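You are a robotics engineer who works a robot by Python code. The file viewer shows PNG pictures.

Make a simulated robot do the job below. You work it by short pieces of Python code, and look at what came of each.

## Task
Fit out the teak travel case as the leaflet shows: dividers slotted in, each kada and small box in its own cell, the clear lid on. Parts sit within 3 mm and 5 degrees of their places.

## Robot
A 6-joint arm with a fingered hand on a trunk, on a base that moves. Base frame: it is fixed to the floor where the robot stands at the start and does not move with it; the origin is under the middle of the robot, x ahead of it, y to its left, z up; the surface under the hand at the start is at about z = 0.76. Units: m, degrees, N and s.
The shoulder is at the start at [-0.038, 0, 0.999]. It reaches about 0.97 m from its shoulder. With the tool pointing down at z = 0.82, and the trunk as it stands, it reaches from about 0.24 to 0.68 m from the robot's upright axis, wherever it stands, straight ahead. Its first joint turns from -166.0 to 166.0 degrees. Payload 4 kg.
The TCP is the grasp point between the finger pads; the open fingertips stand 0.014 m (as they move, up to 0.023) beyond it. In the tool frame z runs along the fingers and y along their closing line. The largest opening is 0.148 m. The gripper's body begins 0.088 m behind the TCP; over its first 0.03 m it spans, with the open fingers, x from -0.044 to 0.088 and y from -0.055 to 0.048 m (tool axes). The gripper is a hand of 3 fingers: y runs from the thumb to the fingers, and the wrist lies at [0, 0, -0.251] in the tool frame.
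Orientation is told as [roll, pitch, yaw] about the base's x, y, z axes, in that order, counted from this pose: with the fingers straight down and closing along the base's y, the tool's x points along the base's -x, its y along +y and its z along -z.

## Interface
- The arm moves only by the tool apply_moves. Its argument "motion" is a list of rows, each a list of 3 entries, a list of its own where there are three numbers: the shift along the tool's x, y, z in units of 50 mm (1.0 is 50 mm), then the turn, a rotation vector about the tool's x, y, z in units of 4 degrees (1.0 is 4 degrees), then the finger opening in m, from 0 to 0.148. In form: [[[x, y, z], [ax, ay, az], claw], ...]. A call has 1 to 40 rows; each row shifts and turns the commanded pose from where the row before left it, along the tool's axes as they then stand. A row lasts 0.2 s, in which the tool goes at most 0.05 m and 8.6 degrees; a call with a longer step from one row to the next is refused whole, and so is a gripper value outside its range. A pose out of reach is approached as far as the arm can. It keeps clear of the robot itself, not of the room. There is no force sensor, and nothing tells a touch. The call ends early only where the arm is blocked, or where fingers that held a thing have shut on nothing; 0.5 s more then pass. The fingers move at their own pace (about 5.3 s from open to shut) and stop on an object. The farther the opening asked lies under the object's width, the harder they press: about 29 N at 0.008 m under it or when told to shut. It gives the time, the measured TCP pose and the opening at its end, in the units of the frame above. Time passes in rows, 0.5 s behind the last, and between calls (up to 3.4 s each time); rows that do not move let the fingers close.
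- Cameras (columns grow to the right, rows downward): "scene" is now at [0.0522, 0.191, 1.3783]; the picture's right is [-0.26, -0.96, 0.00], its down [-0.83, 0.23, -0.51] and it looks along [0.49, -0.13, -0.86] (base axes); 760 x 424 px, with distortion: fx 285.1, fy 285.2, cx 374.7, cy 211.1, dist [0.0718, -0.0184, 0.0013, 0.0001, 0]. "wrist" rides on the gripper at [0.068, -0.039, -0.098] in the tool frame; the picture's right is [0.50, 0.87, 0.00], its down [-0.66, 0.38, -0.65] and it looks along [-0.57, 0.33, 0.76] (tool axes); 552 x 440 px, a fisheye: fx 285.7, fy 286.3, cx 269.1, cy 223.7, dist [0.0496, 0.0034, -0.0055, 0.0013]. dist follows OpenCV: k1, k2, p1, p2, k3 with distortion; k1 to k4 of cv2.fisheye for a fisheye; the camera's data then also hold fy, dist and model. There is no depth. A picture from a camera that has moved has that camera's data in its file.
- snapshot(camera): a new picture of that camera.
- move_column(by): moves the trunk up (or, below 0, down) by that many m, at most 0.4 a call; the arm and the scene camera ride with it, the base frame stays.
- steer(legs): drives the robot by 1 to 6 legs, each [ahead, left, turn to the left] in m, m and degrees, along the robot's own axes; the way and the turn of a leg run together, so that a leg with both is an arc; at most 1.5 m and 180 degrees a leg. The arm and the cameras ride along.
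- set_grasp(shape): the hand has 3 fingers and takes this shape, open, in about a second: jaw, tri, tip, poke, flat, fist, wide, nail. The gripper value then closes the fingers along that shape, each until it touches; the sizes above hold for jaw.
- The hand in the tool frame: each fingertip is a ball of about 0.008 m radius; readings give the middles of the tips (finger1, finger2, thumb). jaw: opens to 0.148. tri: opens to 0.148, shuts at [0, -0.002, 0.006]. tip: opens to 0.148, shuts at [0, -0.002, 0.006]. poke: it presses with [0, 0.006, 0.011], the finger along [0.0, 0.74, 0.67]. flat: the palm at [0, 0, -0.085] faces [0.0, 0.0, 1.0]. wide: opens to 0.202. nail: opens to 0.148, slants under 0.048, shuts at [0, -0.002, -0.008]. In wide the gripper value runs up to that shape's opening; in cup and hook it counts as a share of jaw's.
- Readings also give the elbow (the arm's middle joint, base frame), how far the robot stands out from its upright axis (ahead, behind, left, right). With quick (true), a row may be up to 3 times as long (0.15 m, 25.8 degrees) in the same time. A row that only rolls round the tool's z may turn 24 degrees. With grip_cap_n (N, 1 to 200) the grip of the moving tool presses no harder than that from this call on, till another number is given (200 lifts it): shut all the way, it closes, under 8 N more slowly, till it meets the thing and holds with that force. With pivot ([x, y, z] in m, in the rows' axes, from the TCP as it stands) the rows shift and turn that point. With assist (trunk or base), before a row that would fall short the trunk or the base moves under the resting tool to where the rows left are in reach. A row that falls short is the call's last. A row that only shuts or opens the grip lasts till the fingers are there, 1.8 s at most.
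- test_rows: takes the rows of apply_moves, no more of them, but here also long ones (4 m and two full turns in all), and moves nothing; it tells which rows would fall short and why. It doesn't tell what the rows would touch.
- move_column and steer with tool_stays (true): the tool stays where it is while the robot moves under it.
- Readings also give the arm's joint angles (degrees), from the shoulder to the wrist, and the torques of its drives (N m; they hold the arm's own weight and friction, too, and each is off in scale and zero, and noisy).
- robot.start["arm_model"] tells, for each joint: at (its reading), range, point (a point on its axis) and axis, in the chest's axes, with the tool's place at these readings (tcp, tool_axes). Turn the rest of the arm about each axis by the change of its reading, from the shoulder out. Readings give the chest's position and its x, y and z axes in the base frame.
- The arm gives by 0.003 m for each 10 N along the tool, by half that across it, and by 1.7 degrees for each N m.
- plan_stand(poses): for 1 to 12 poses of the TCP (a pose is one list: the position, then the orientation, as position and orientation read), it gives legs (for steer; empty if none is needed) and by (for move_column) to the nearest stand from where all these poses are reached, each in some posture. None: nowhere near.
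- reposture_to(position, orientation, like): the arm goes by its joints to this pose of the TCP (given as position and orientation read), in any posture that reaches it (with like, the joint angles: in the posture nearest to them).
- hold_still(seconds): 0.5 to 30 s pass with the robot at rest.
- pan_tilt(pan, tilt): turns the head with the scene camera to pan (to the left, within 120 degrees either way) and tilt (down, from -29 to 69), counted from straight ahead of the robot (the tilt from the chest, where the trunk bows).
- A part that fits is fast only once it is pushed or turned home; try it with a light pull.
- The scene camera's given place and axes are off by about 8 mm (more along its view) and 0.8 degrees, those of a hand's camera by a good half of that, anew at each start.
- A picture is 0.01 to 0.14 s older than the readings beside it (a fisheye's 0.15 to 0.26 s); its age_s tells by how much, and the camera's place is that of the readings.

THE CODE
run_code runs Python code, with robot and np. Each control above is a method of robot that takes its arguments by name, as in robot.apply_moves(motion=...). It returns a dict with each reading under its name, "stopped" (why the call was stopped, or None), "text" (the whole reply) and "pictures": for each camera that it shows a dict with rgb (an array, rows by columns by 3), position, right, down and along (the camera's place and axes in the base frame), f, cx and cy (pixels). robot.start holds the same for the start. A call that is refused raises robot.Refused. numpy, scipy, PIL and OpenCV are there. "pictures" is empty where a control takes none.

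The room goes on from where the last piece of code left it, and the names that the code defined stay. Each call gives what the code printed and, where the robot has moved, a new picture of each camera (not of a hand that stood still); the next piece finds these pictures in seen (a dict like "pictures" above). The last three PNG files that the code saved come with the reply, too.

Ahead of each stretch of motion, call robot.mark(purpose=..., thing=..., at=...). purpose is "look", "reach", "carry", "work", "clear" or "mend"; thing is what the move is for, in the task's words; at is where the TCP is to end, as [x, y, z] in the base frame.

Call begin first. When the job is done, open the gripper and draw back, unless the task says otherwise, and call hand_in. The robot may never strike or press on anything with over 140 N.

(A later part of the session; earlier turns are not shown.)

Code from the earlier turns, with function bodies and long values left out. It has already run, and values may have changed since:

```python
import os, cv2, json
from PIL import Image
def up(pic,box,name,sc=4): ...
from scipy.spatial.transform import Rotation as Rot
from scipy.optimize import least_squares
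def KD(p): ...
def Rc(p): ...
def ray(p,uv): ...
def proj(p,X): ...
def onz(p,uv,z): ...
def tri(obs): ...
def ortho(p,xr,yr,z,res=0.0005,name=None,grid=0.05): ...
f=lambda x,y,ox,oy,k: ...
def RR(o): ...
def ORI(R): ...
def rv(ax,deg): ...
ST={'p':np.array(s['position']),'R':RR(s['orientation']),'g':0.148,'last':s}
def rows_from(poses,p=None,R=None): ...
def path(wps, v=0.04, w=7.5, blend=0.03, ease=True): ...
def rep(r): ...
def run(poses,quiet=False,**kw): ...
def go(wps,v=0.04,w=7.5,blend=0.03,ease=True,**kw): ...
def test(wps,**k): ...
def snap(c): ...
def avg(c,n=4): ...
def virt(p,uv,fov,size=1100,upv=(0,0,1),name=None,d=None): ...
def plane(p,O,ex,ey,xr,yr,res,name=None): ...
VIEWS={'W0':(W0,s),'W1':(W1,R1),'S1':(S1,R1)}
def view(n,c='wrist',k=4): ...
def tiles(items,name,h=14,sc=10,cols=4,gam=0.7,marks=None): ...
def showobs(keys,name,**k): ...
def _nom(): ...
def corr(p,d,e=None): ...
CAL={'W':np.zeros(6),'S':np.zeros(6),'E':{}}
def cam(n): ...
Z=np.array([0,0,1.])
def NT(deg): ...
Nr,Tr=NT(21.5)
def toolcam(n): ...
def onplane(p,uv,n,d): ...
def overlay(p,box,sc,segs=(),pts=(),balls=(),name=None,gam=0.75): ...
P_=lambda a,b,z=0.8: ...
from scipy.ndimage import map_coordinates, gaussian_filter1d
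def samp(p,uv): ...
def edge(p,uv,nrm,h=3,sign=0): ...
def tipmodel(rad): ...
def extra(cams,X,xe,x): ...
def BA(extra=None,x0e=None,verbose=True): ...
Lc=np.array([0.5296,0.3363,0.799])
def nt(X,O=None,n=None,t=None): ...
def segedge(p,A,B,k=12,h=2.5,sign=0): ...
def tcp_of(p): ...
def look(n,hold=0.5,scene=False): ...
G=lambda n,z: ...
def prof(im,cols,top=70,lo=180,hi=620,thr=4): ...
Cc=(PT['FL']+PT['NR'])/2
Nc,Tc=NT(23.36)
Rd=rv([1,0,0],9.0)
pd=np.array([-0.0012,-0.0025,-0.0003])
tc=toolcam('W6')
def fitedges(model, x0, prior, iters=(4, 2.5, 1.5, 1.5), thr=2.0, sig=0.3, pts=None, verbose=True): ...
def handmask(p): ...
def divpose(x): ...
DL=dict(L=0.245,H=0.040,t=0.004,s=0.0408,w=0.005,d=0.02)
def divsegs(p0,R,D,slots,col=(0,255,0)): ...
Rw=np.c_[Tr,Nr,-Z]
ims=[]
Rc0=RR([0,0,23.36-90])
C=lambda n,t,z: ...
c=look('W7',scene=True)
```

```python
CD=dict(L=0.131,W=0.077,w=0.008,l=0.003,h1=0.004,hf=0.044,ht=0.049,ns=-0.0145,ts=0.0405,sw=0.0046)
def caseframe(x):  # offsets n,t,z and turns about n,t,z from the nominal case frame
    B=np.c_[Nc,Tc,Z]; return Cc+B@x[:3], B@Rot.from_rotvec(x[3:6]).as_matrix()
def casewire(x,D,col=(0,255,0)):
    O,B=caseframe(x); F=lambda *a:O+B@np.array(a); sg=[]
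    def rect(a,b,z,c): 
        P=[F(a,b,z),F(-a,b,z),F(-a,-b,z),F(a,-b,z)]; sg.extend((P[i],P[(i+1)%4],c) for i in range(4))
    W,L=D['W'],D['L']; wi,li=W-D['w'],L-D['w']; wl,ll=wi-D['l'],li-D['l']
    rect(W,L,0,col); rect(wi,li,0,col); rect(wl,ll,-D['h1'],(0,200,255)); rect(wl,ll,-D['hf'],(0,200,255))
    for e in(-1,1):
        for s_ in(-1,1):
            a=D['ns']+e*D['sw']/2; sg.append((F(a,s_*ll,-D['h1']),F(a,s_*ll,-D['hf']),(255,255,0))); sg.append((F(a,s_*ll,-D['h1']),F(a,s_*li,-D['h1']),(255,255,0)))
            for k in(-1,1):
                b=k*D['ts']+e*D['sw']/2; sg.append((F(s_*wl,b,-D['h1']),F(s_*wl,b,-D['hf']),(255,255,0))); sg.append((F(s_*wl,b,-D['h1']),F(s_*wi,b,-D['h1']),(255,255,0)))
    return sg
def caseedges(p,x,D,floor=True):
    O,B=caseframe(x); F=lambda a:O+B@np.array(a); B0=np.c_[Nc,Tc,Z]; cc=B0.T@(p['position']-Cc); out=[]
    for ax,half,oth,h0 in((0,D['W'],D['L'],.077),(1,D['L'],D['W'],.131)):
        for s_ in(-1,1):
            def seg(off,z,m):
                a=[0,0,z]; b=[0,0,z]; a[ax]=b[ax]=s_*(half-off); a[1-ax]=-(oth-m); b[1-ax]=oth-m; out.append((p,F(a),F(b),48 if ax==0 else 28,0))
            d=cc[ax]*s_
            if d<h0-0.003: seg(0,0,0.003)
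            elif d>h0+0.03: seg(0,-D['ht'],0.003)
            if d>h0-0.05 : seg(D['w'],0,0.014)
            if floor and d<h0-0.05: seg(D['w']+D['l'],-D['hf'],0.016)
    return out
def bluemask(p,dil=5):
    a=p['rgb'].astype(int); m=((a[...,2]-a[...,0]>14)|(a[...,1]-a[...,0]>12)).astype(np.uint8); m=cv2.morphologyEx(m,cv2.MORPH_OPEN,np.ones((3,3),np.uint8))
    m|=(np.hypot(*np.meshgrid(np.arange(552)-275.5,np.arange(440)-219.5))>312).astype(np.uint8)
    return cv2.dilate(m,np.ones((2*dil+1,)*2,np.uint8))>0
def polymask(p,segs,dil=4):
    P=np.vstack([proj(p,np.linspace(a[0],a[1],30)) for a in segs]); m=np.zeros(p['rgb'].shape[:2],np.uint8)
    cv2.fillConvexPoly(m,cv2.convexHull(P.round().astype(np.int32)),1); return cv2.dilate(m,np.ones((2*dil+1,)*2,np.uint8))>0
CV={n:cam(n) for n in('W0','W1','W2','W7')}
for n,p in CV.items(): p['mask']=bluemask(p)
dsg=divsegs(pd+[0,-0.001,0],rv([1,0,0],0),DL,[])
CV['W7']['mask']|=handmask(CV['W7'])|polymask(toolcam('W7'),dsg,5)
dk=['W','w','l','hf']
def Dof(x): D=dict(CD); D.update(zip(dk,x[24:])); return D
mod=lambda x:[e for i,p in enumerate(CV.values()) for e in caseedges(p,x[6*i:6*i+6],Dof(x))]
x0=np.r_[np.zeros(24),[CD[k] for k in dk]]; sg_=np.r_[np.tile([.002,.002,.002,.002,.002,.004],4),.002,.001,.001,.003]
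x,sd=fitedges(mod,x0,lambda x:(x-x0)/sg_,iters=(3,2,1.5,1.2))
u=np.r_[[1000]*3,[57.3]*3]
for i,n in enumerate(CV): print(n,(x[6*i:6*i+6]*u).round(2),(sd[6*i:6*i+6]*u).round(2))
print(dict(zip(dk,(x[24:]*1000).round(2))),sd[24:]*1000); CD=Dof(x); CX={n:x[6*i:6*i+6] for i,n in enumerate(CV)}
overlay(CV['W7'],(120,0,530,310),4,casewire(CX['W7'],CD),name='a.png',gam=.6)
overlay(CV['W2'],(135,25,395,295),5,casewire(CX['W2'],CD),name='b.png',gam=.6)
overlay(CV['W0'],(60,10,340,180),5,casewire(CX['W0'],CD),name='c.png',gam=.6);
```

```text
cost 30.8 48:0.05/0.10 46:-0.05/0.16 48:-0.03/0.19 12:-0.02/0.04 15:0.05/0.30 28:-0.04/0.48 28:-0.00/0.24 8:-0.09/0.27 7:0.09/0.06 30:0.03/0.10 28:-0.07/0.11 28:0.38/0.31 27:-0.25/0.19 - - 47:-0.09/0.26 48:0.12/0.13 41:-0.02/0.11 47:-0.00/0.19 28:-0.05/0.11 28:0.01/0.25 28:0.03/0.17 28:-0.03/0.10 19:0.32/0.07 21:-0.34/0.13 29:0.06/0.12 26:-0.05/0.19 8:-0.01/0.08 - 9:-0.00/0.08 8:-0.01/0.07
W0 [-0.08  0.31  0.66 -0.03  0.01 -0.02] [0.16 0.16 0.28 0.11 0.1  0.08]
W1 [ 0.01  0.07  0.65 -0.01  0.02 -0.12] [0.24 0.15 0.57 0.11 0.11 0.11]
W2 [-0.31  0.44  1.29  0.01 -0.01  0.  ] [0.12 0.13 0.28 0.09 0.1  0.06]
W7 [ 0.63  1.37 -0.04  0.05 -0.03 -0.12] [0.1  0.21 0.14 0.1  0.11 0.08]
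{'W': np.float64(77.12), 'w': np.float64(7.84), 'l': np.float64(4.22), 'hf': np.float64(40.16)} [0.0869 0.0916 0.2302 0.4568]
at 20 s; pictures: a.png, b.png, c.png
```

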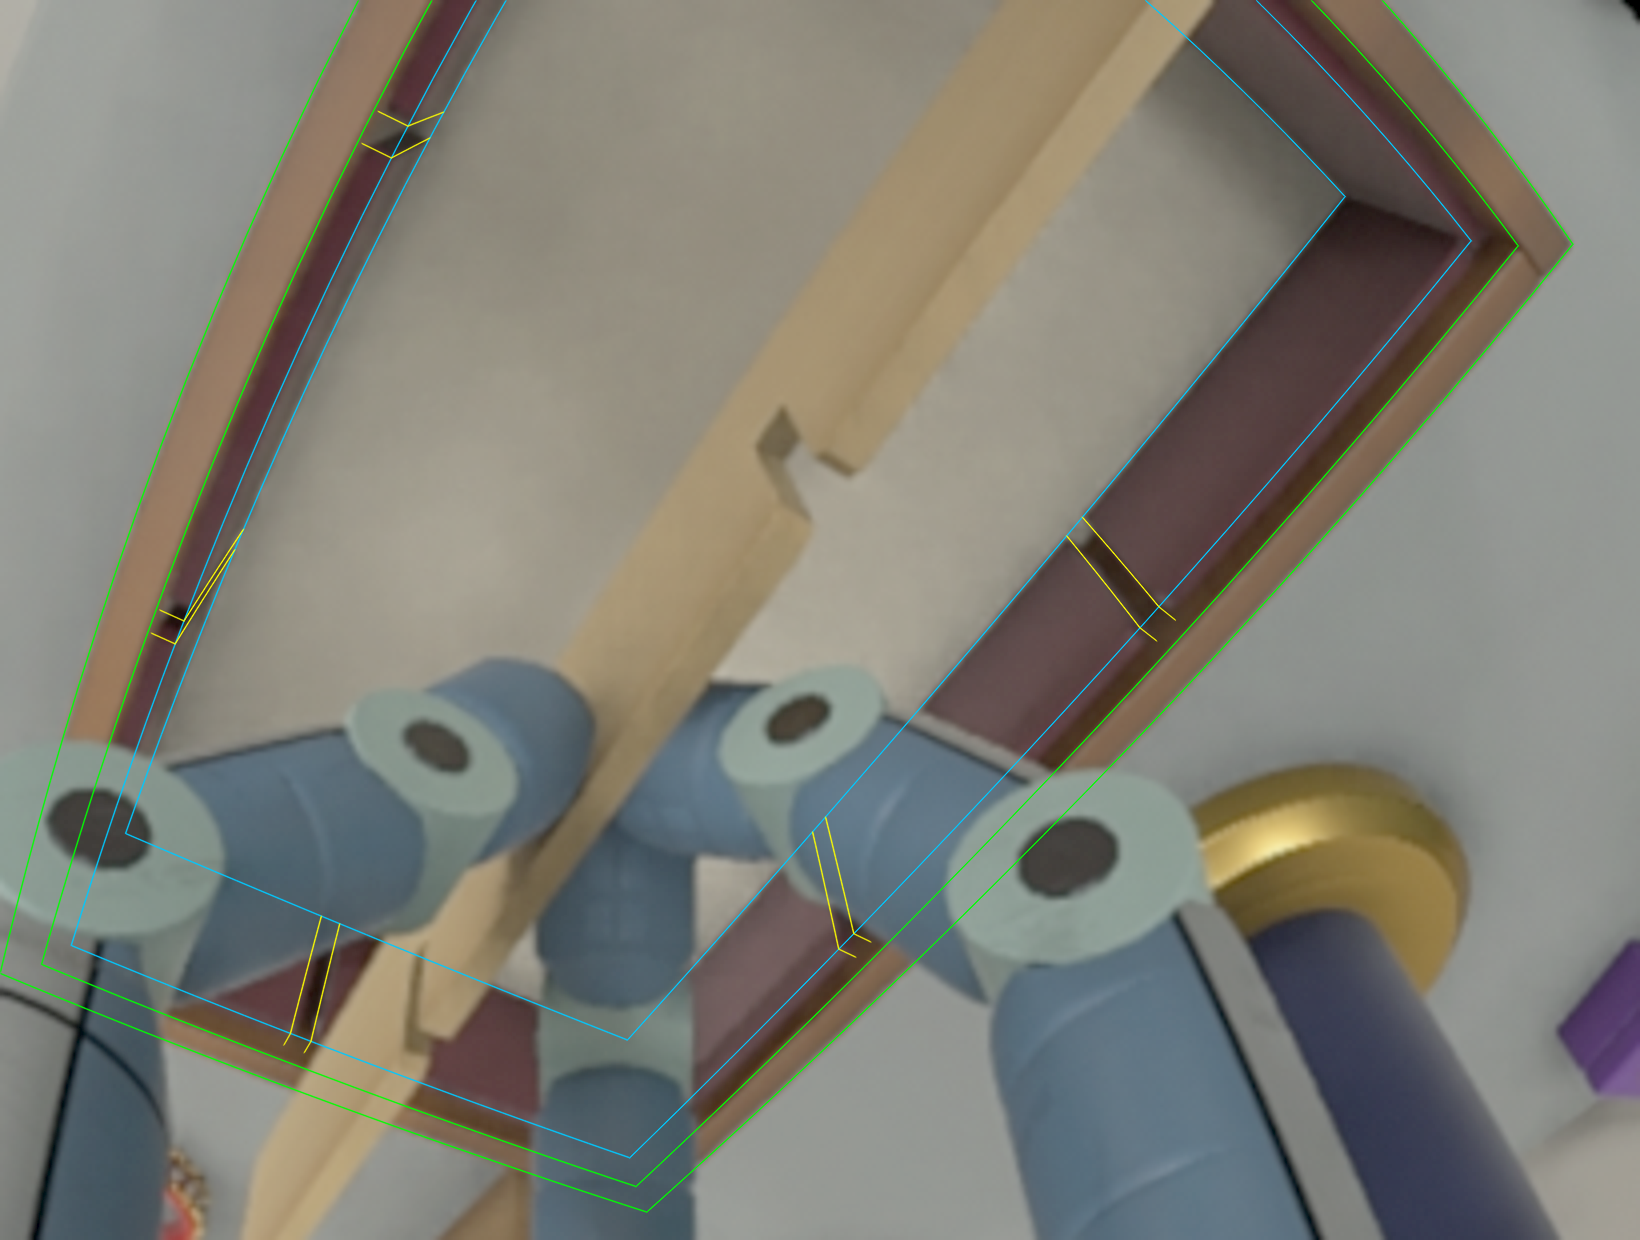

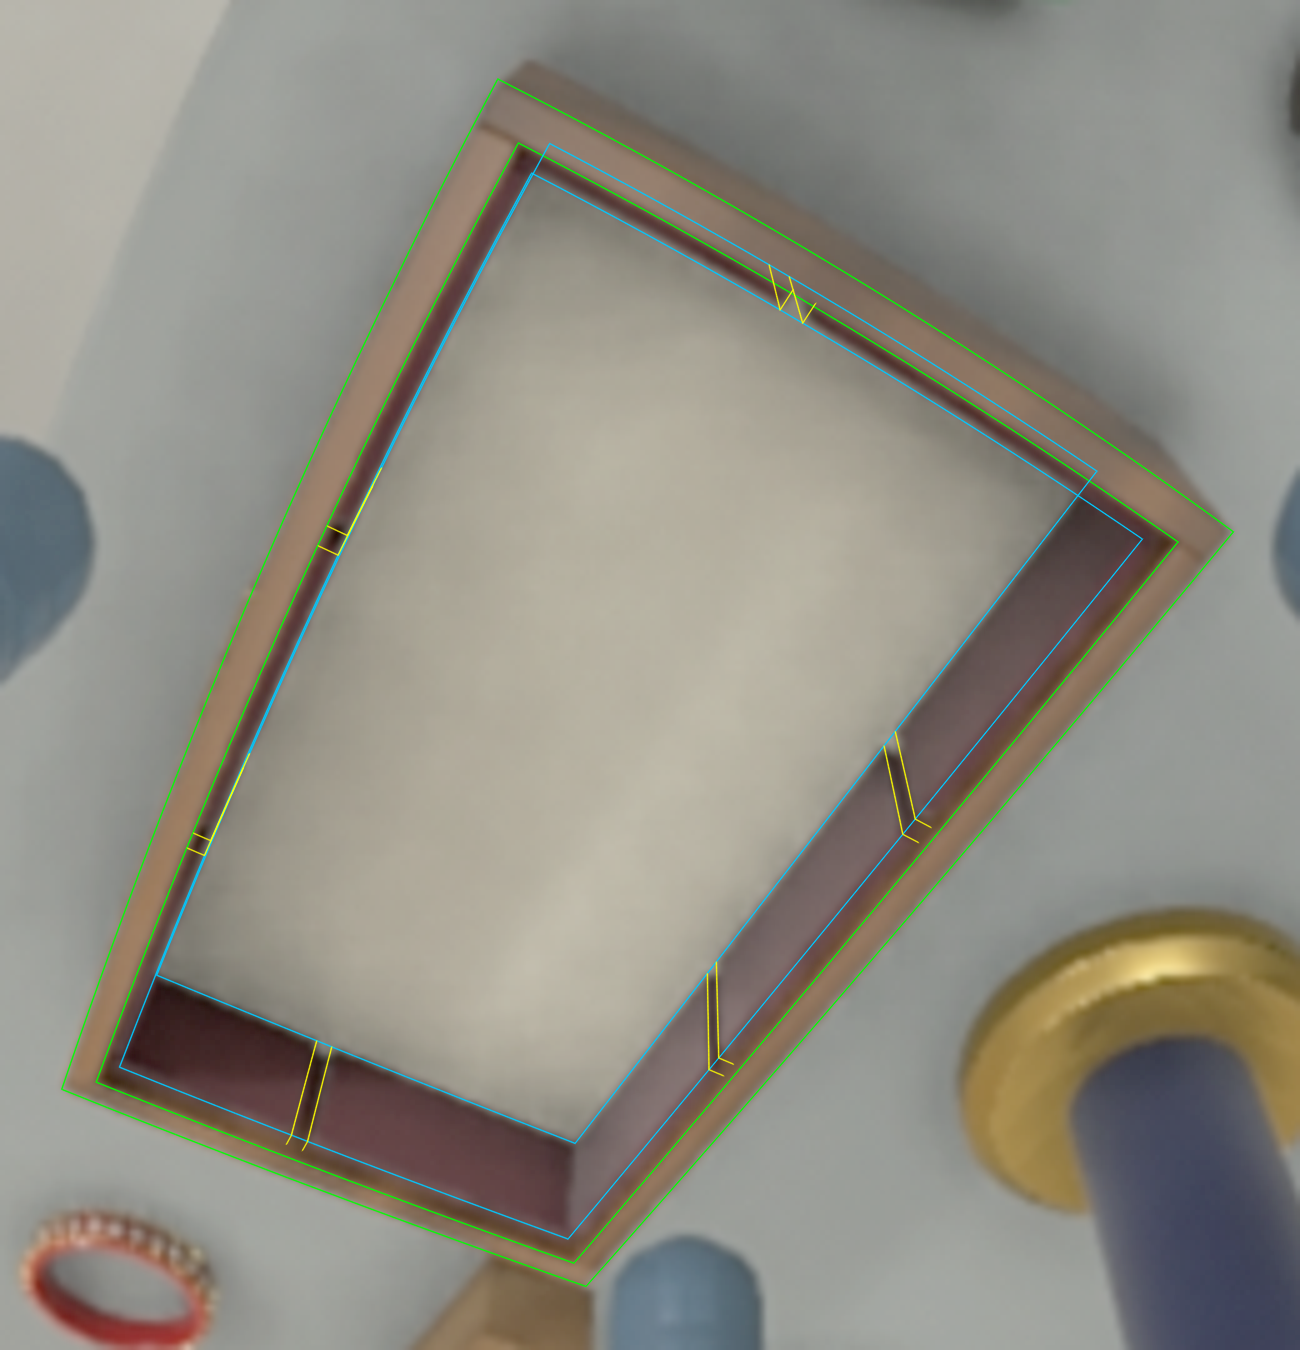

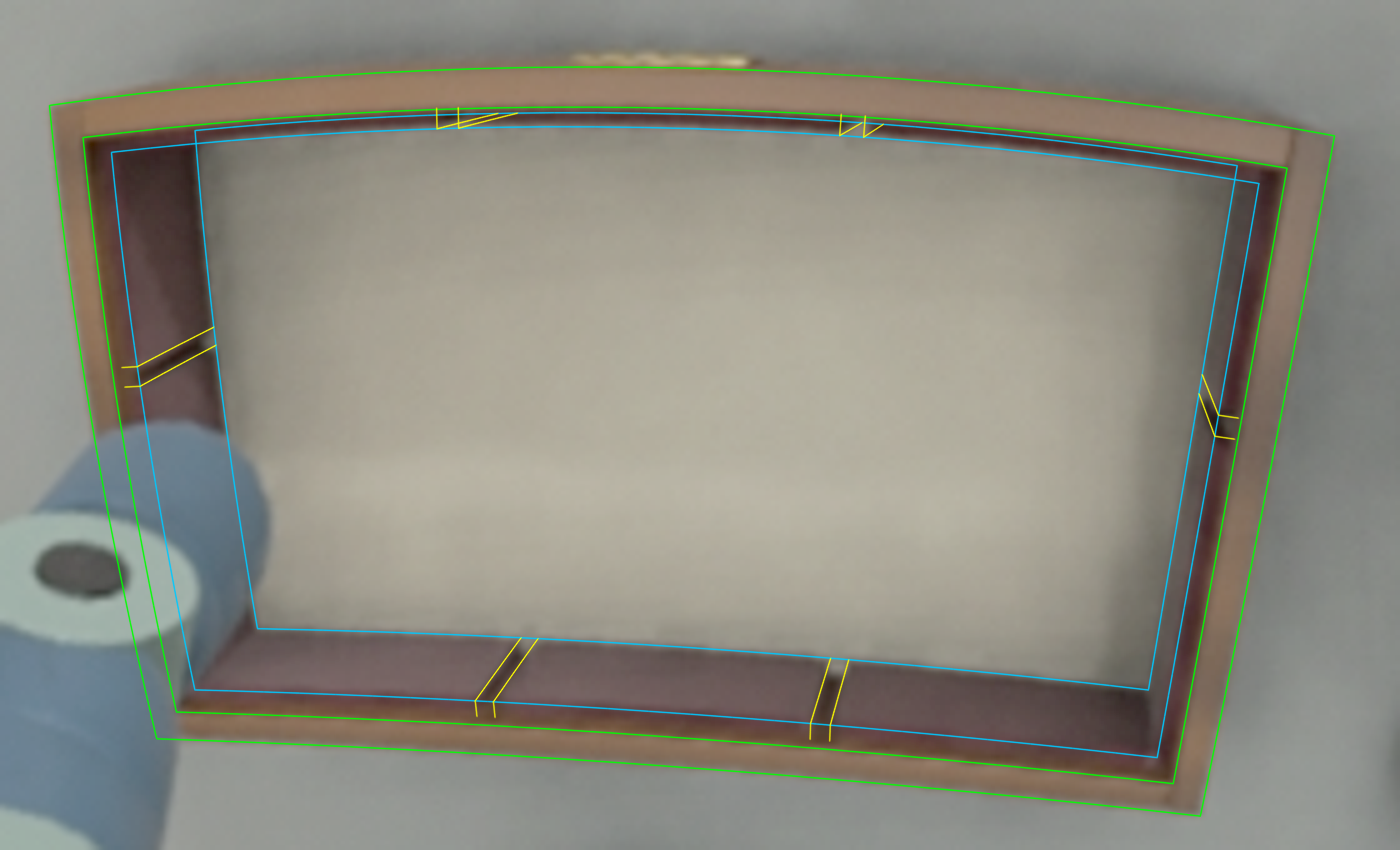

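```python
def grid(im,x0,res,step=0.005,gam=.55,y1=None):
    im=(255*(im/255.)**gam).astype(np.uint8).copy()
    for v in np.arange(np.ceil(x0/step)*step,x0+im.shape[1]*res,step):
        c=int(round((v-x0)/res)); cv2.line(im,(c,0),(c,8),(255,255,0),1); cv2.line(im,(c,im.shape[0]-8),(c,im.shape[0]),(255,255,0),1); cv2.putText(im,'%d'%round(v*1000),(c-10,20),0,.35,(255,255,0),1)
    if y1 is not None:
        for v in np.arange(np.floor(y1/step)*step,y1-im.shape[0]*res,-step):
            c=int(round((y1-v)/res)); cv2.line(im,(0,c),(8,c),(255,255,0),1); cv2.putText(im,'%d'%round(v*1000),(9,c+4),0,.35,(255,255,0),1)
    return im
wl=CD['W']-CD['w']-CD['l']; ll=CD['L']-CD['w']-CD['l']; ims=[]
for n,kind,cen in(('W7','R',-.0145),('W2','R',-.0145),('W0','R',-.0145),('W7','F',.0405),('W7','F',-.0405),('W1','F',-.0405),('W0','F',.0405),('W0','F',-.0405)):
    O,B=caseframe(CX[n]); o,ex=(O-B[:,1]*ll,B[:,0]) if kind=='R' else (O+B[:,0]*wl,B[:,1])
    im=plane(CV[n],o,ex,B[:,2],(cen-.01,cen+.00995),(-.047,.003),.0001); pr=im[150:330].astype(float).sum(2).mean(0) if (n,cen)!=('W7',-.0405) else im[100:160].astype(float).sum(2).mean(0)
    g=gaussian_filter1d(pr,4,order=1); a,b=g[40:160].argmin()+40,g[40:160].argmax()+40; print(n,kind,round(cen*1000-10+a*.1,2),round(cen*1000-10+b*.1,2),round(cen*1000-10+(a+b)*.05,2))
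    ims.append(grid(im,cen-.01,.0001,y1=.003))
Image.fromarray(np.hstack(ims)).save('a.png')
ims=[grid(plane(cam('W3'),np.r_[(Lc-0.003*Nr)[:2],0.799],-Tr,Z,(-0.14,0.14),(-0.045,0.015),0.0002),-.14,.0002,.01,.8,.015),
grid(plane(cam('W0'),np.r_[(Lc-0.003*Nr)[:2],0.799],-Tr,Z,(-0.14,0.14),(-0.045,0.015),0.0002),-.14,.0002,.01,.8,.015),
grid(plane(cam('W2'),np.r_[(Lc-0.003*Nr)[:2],0.799],-Tr,Z,(-0.14,0.14),(-0.045,0.015),0.0002),-.14,.0002,.01,.8,.015),
grid(plane(toolcam('W7'),pd+[0,-0.003,0],[-1,0,0],[0,0,-1],(-0.14,0.14),(-0.045,0.015),0.0002),-.14,.0002,.01,.8,.015)]
Image.fromarray(np.vstack(ims)).save('b.png')
```

```text
W7 R -15.5 -12.1 -13.8
W2 R -15.8 -12.4 -14.1
W0 R -15.7 -12.7 -14.2
W7 F 38.9 42.9 40.9
W7 F -42.1 -38.9 -40.5
W1 F -42.9 -38.3 -40.6
W0 F 37.8 42.5 40.15
W0 F -42.6 -38.6 -40.6
at 20 s; pictures: a.png, b.png
```

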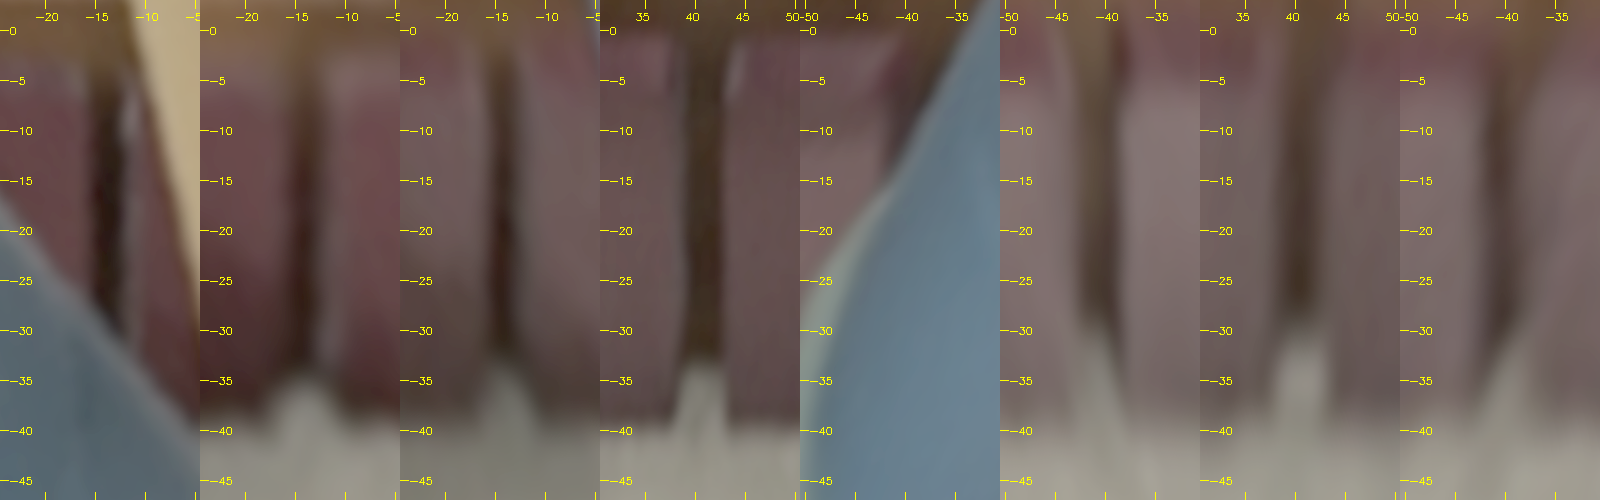

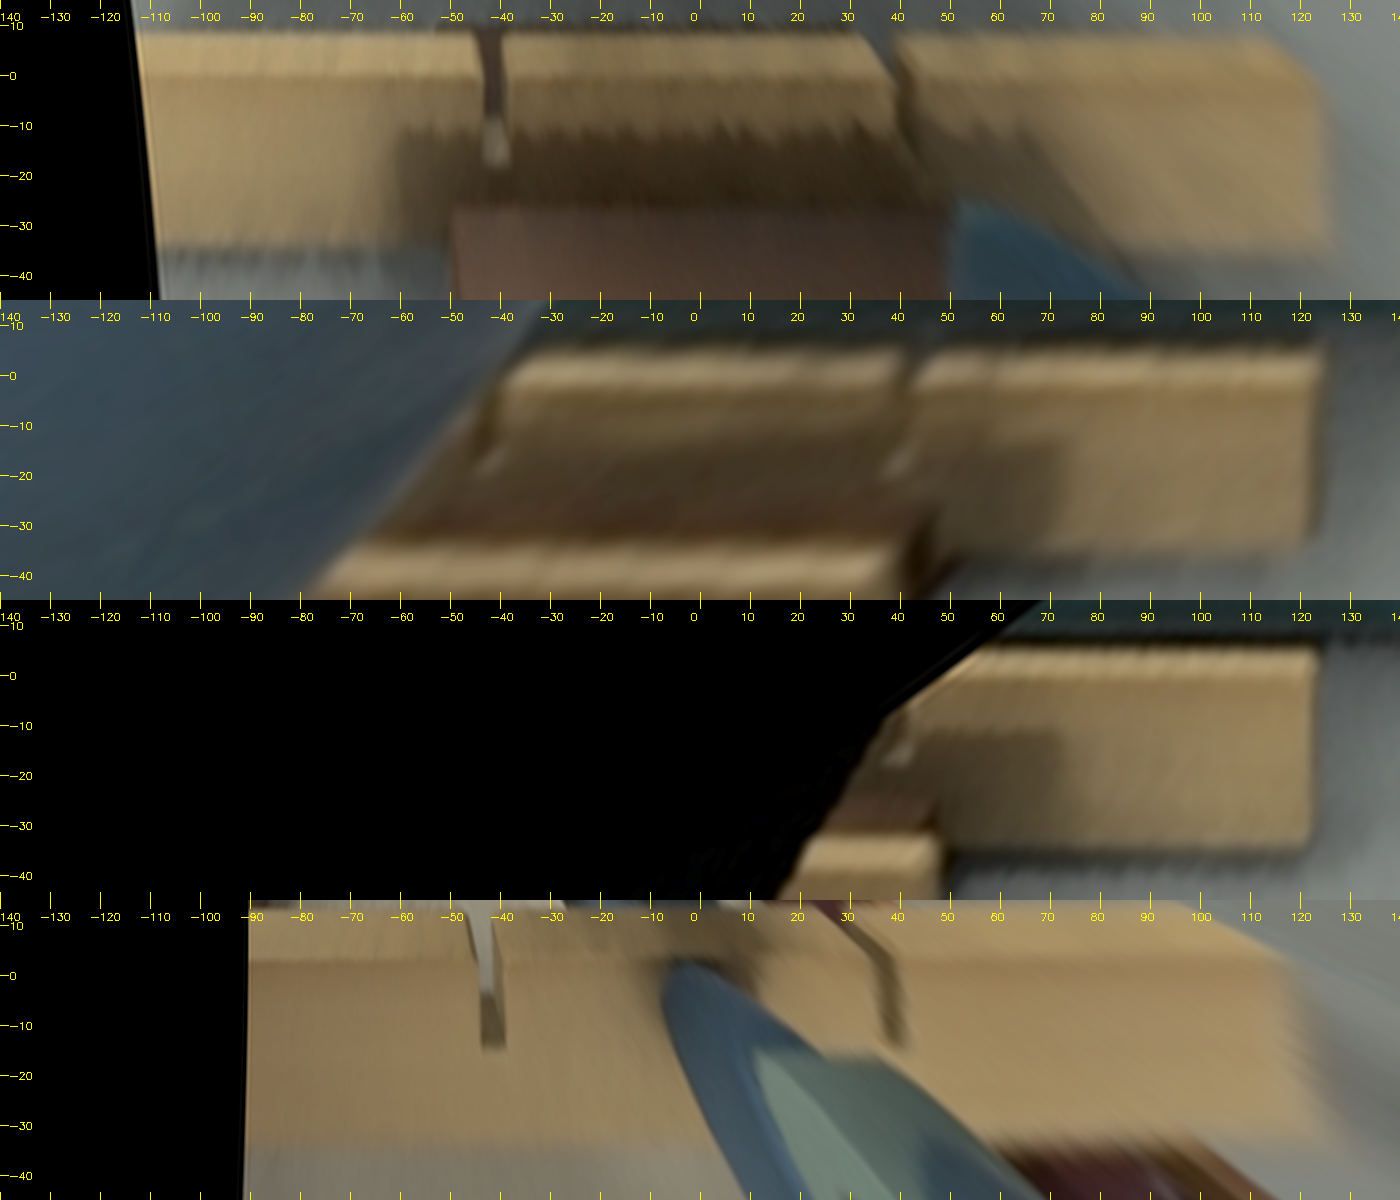

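```python
CD.update(ns=-0.0138,h1=0.0063); DL.update(H=0.0338,s=0.0405,w=0.0046,d=0.0172,L=0.2452)
def longedges(p,x):
    p0,R=divpose(x); F=lambda a,b,c:p0+R@np.array([a,b,c]); L,H,t,w,d=x[6]/2,x[7],x[8]/2,x[9]/2,x[10]; s_=DL['s']; E=[]
    for a,b in((.047,.085),(.018,.035),(-.035,-.02),(-.118,-.055)):
        E+=[(F(a,t,0),F(b,t,0),12),(F(a,-t,0),F(b,-t,0),12)]
    E+=[(F(-.005,-t,H),F(.085,-t,H),24),(F(-.118,-t,H),F(-.068,-t,H),12),(F(-L,-t,.004),F(-L,-t,H-.004),8),(F(-L,-t*.3,0),F(-L,t*.3,0),2)]
    E+=[(F(s_-w*.5,-t,d),F(s_+w*.5,-t,d),3),(F(s_-w,-t,.005),F(s_-w,-t,d-.003),5),(F(s_+w,-t,.009),F(s_+w,-t,d-.003),3),(F(s_-w*.4,t,d),F(s_+w*.4,t,d),2),(F(s_-w,t,.005),F(s_-w,t,d-.004),4)]
    E+=[(F(-s_+w,-t,.005),F(-s_+w,-t,d-.003),5),(F(-s_-w,-t,.005),F(-s_-w,-t,d-.003),5)]
    return [(p,a,b,k,0) for a,b,k in E]
def fitlong(n,x0,name=None,it=(3,2,1.5,1.2)):
    p=toolcam(n); x0=np.array(x0); pr=np.r_[x0[:6],DL['L'],DL['H'],DL['t'],DL['w'],DL['d']]; sg=np.r_[.003,.003,.003,.05,.03,.03,.0005,.0004,.0001,.0003,.0004]
    x,sd=fitedges(lambda x:longedges(p,x),np.r_[x0[:6],pr[6:]],lambda x:(x-pr)/sg,iters=it,thr=1.5)
    print(n,(x[:6]*u).round(2),(sd[:6]*u).round(2),(x[6:]*1000).round(2))
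    if name: overlay(p,(165,0,435,340),4,[e[1:3] for e in longedges(p,x)],name=name)
    return x
x6=fitlong('W6',np.r_[-0.0012,-0.0031,-0.0003,np.radians(3),0,0])
x7=fitlong('W7',np.r_[-0.0012,-0.0031,-0.0003,np.radians(3),0,0],'a.png')
def rel(n,xd,xc,L,H):
    q,R=tcp_of(VIEWS[n][0]); e=CAL['E'].get(n); assert e is None
    p0,Rd=divpose(xd); O,B=caseframe(xc)
    for nm,v in(('+x bottom',(L/2,0,H)),('-x bottom',(-L/2,0,H)),('+x top',(L/2,0,0)),('-x top',(-L/2,0,0))): print(nm,(B.T@(q+R@(p0+Rd@v)-O)*1000).round(2))
rel('W7',x7,CX['W7'],x7[6],x7[7]); print(CD)
```

```text
cost 29.5 12:-0.02/0.07 12:-0.14/0.16 12:0.16/0.07 12:-0.34/0.45 12:0.04/0.06 9:0.44/0.69 12:-0.00/0.11 10:-0.07/0.45 24:-0.05/0.23 12:0.07/0.07 8:-0.14/0.10 2:-0.20/0.03 3:0.22/0.15 5:0.11/0.23 3:0.12/0.05 1:-0.92/0.00 4:-0.24/0.28 5:-0.18/0.13 5:0.09/0.11
W6 [-0.29 -2.99 -1.44  3.12 -0.06 -0.21] [0.11 0.15 0.41 0.23 0.2  0.08] [245.15  33.74   4.     5.07  16.58]
cost 29.1 12:-0.12/0.22 12:-0.21/0.26 12:-0.10/0.21 11:0.73/0.60 12:0.25/0.11 10:0.00/0.45 12:0.10/0.09 12:-0.23/0.14 24:0.07/0.21 12:-0.04/0.16 8:-0.08/0.34 2:-0.17/0.05 3:0.15/0.10 5:0.07/0.25 3:0.07/0.06 1:-0.38/0.00 4:-0.18/0.12 5:-0.17/0.08 5:0.01/0.06
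W7 [-0.48 -2.61 -1.47  2.18 -0.3  -0.01] [0.11 0.15 0.42 0.23 0.21 0.08] [244.99  33.67   3.93   5.07  16.82]
+x bottom [-16.   122.22  23.37]
-x bottom [ -14.62 -122.76   24.87]
+x top [-14.71 122.43  57.01]
-x top [ -13.33 -122.55   58.52]
{'L': 0.131, 'W': np.float64(0.07711836406069453), 'w': np.float64(0.007835416972725434), 'l': np.float64(0.004218128974839207), 'h1': 0.0063, 'hf': np.float64(0.040158235646890104), 'ht': 0.049, 'ns': -0.0138, 'ts': 0.0405, 'sw': 0.0046}
at 20 s; pictures: a.png
```

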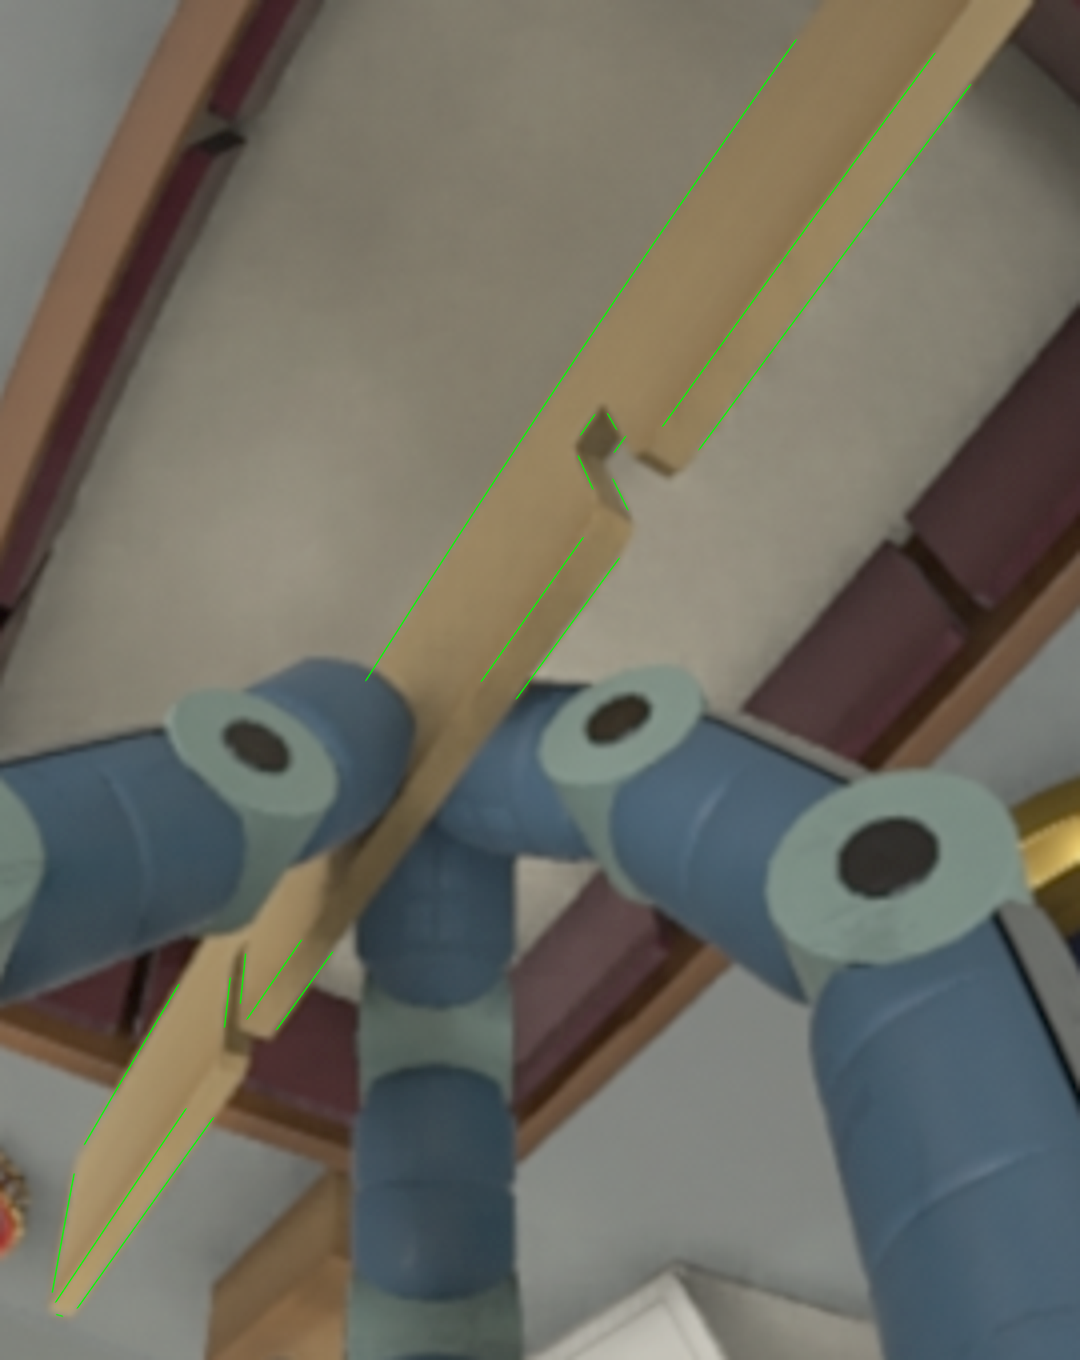

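```python
def aim(n,xd,xc,pos,Rcase):
    # command that puts the held part (origin at pos, axes Rcase, both in the case frame)
    q,R=tcp_of(VIEWS[n][0]); p0,Rd=divpose(xd); O,B=caseframe(xc)
    Rt=B@Rcase@Rd.T; qt=O+B@np.array(pos)-Rt@p0
    return ST['p']+(qt-q), Rt@R.T@ST['R']
RL=np.array([[0,1,0],[1,0,0],[0,0,-1.]])
def fitcase(n,mask=None,x0=None,it=(4,2,1.5,1.2),name=None,floor=True):
    p=cam(n); p['mask']=bluemask(p)
    if mask is not None: p['mask']|=mask
    x0=CX['W7'] if x0 is None else x0; pr=np.r_[x0[:3],0,0,x0[5]]
    x,sd=fitedges(lambda x:caseedges(p,x,CD,floor),x0,lambda x:(x-pr)/[.003,.003,.003,.002,.002,.005],iters=it)
    print('case',n,(x*u).round(2),(sd*u).round(2)); CX[n]=x
    if name: overlay(p,(0,0,552,400),3,casewire(x,CD),name=name,gam=.6)
    return x
q,R=aim('W7',x7,CX['W7'],(CD['ns'],0,DL['H']+0.003),RL); print(q,ORI(R))
r=go([(q,R,0.0)],v=0.01)
c=look('W8'); x8=fitlong('W8',x7)
fitcase('W8',handmask(c)|polymask(toolcam('W8'),divsegs(*divpose(x8),DL,[]),5),name='a.png'); rel('W8',x8,CX['W8'],x8[6],x8[7])
```

```text
[ 0.5035 -0.0895  0.8431] [  2.1982   0.3588 -66.9501]
t 21.3 stopped None pos [0.5038, -0.0913, 0.8445] ori [2.0, 0.2, -67.1] gap 0.0034
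  cmd [ 0.5035 -0.0895  0.8431] [  2.1982   0.3588 -66.9501] err mm [ 0.3 -1.8  1.4]
  tips [[0.0049, 0.0048, 0.0055], [-0.0053, 0.0032, 0.0051], [-0.0005, -0.0108, 0.0061]] 
  q [10.6, 24.4, 0.0, 93.3, 4.4, 49.7, -36.1] tq [-0.08, -20.4, 1.24, -6.27, 0.08, -0.13, -0.11] base [-0.0005, 0.0036, -0.2] trunk [-0.148, 0.169]
W8 tcp [ 0.5035 -0.0912  0.8437] [  2.12   0.25 -67.13] err mm [-0.05 -1.75  0.59] rot err [-0.13  0.03 -0.18] gap 0.0034 tips [[0.0049, 0.0048, 0.0055], [-0.0053, 0.0032, 0.0051], [-0.0005, -0.0108, 0.0061]]
cost 23.8 12:-0.01/0.25 12:-0.21/0.18 12:0.00/0.21 12:0.79/0.63 12:-0.03/0.20 8:0.03/0.31 12:0.20/0.11 12:-0.09/0.18 23:0.04/0.12 12:-0.10/0.12 8:0.01/0.14 2:-0.12/0.04 3:0.14/0.10 5:0.10/0.17 3:0.07/0.03 1:-0.45/0.00 4:-0.16/0.14 5:-0.15/0.10 5:0.05/0.06
W8 [-0.47 -2.62 -1.4   2.12 -0.29  0.01] [0.11 0.15 0.42 0.21 0.2  0.08] [245.    33.79   3.93   5.09  16.84]
cost 11.7 16:0.37/0.14 17:-0.40/0.16 30:0.11/0.09 26:-0.03/0.16 7:0.02/0.20 2:-0.09/0.34 8:0.01/0.05 8:0.05/0.07
case W8 [-0.24 -0.95  0.38  0.14 -0.04 -0.21] [0.08 0.24 0.12 0.1  0.1  0.1 ]
+x bottom [-13.75 122.61   2.52]
-x bottom [ -15.02 -122.39    3.3 ]
+x top [-13.72 122.72  36.31]
-x top [ -15.   -122.28   37.09]
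at 22 s; pictures: scene, wrist, a.png
```

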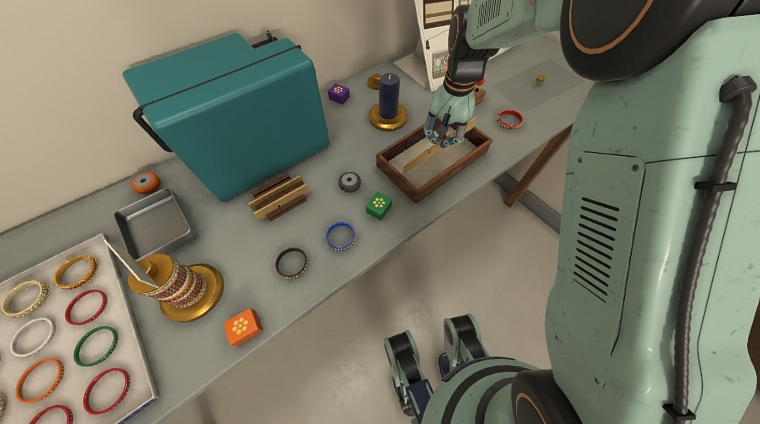

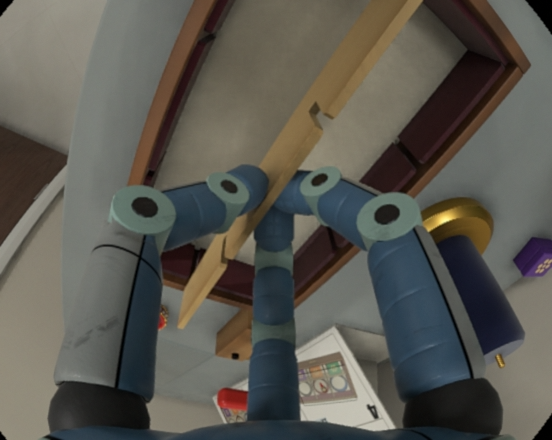

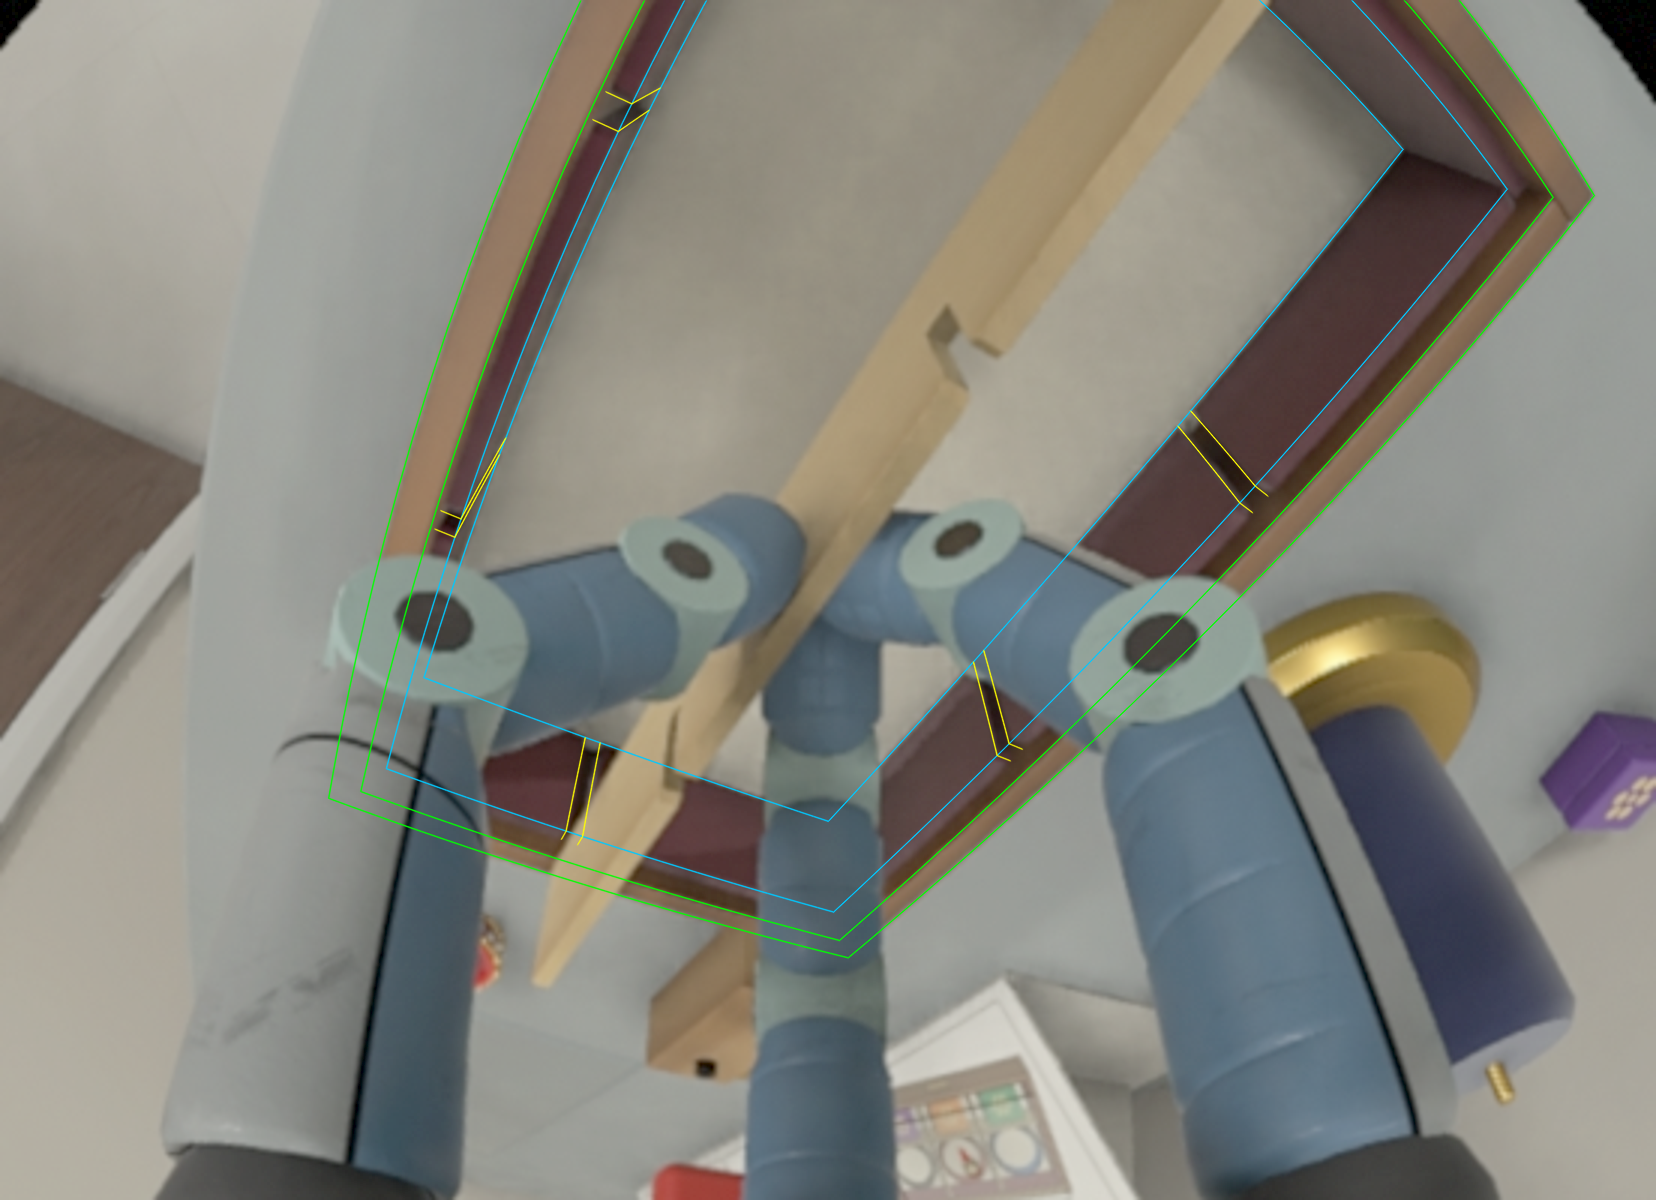

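```python
xc=CX['W8'].copy(); xc[3]=np.radians(0.1); xc[5]=np.radians(-0.24)
q,R=aim('W8',x8,xc,(CD['ns'],0,DL['H']-0.0045),RL); print(q,ORI(R))
r=go([(q,R,0.0)],v=0.004)
def chk(n,xprev,name='a.png'):
    c=look(n); x=fitlong(n,xprev)
    fitcase(n,handmask(c)|polymask(toolcam(n),divsegs(*divpose(x),DL,[]),5),x0=np.zeros(6)); rel(n,x,CX[n],x[6],x[7])
    overlay(c,(130,200,330,350),7,name=name,gam=.55); return x
x9=chk('W9',x8)
```

```text
[ 0.5041 -0.0894  0.8357] [  2.2435   0.5021 -66.6838]
t 22.9 stopped None pos [0.5049, -0.0908, 0.8367] ori [2.0, 0.2, -66.5] gap 0.0034
  cmd [ 0.5041 -0.0894  0.8357] [  2.2435   0.5021 -66.6838] err mm [ 0.8 -1.4  1. ]
  tips [[0.0049, 0.0048, 0.0055], [-0.0053, 0.0032, 0.0051], [-0.0005, -0.0108, 0.0061]] 
  q [10.6, 25.1, 0.0, 93.4, 4.5, 48.9, -36.7] tq [0.02, -20.52, 0.67, -6.31, 0.15, -0.16, -0.07] base [-0.0005, 0.0036, -0.2] trunk [-0.148, 0.169]
W9 tcp [ 0.5042 -0.0883  0.8384] [  2.03   0.19 -66.51] err mm [0.06 1.05 2.69] rot err [-0.37  0.07  0.18] gap 0.0034 tips [[0.0049, 0.0048, 0.0055], [-0.0053, 0.0032, 0.0051], [-0.0005, -0.0108, 0.0061]]
cost 24.3 12:-0.08/0.24 12:-0.23/0.24 12:0.02/0.24 12:0.67/0.63 12:0.01/0.16 9:-0.05/0.25 12:0.19/0.15 12:-0.13/0.24 24:0.07/0.19 12:-0.05/0.17 8:0.03/0.13 2:-0.14/0.02 3:0.12/0.12 5:0.12/0.18 3:0.08/0.04 1:-0.41/0.00 4:-0.16/0.08 5:-0.16/0.10 5:0.03/0.06
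W9 [-0.49 -2.6  -1.36  2.16 -0.32  0.03] [0.11 0.15 0.42 0.22 0.21 0.08] [244.98  33.76   3.93   5.09  16.89]
cost 12.5 16:0.52/0.10 17:-0.50/0.11 31:0.11/0.09 26:-0.06/0.20 6:0.08/0.15 3:-0.21/0.15 4:0.01/0.03 9:-0.01/0.07
case W9 [ 1.    1.74  2.21  0.07 -0.05 -0.11] [0.08 0.22 0.12 0.09 0.11 0.09]
+x bottom [-14.33 122.2   -4.64]
-x bottom [ -13.46 -122.78   -3.82]
+x top [-14.23 122.31  29.12]
-x top [ -13.36 -122.67   29.94]
at 23 s; pictures: scene, wrist, a.png
```

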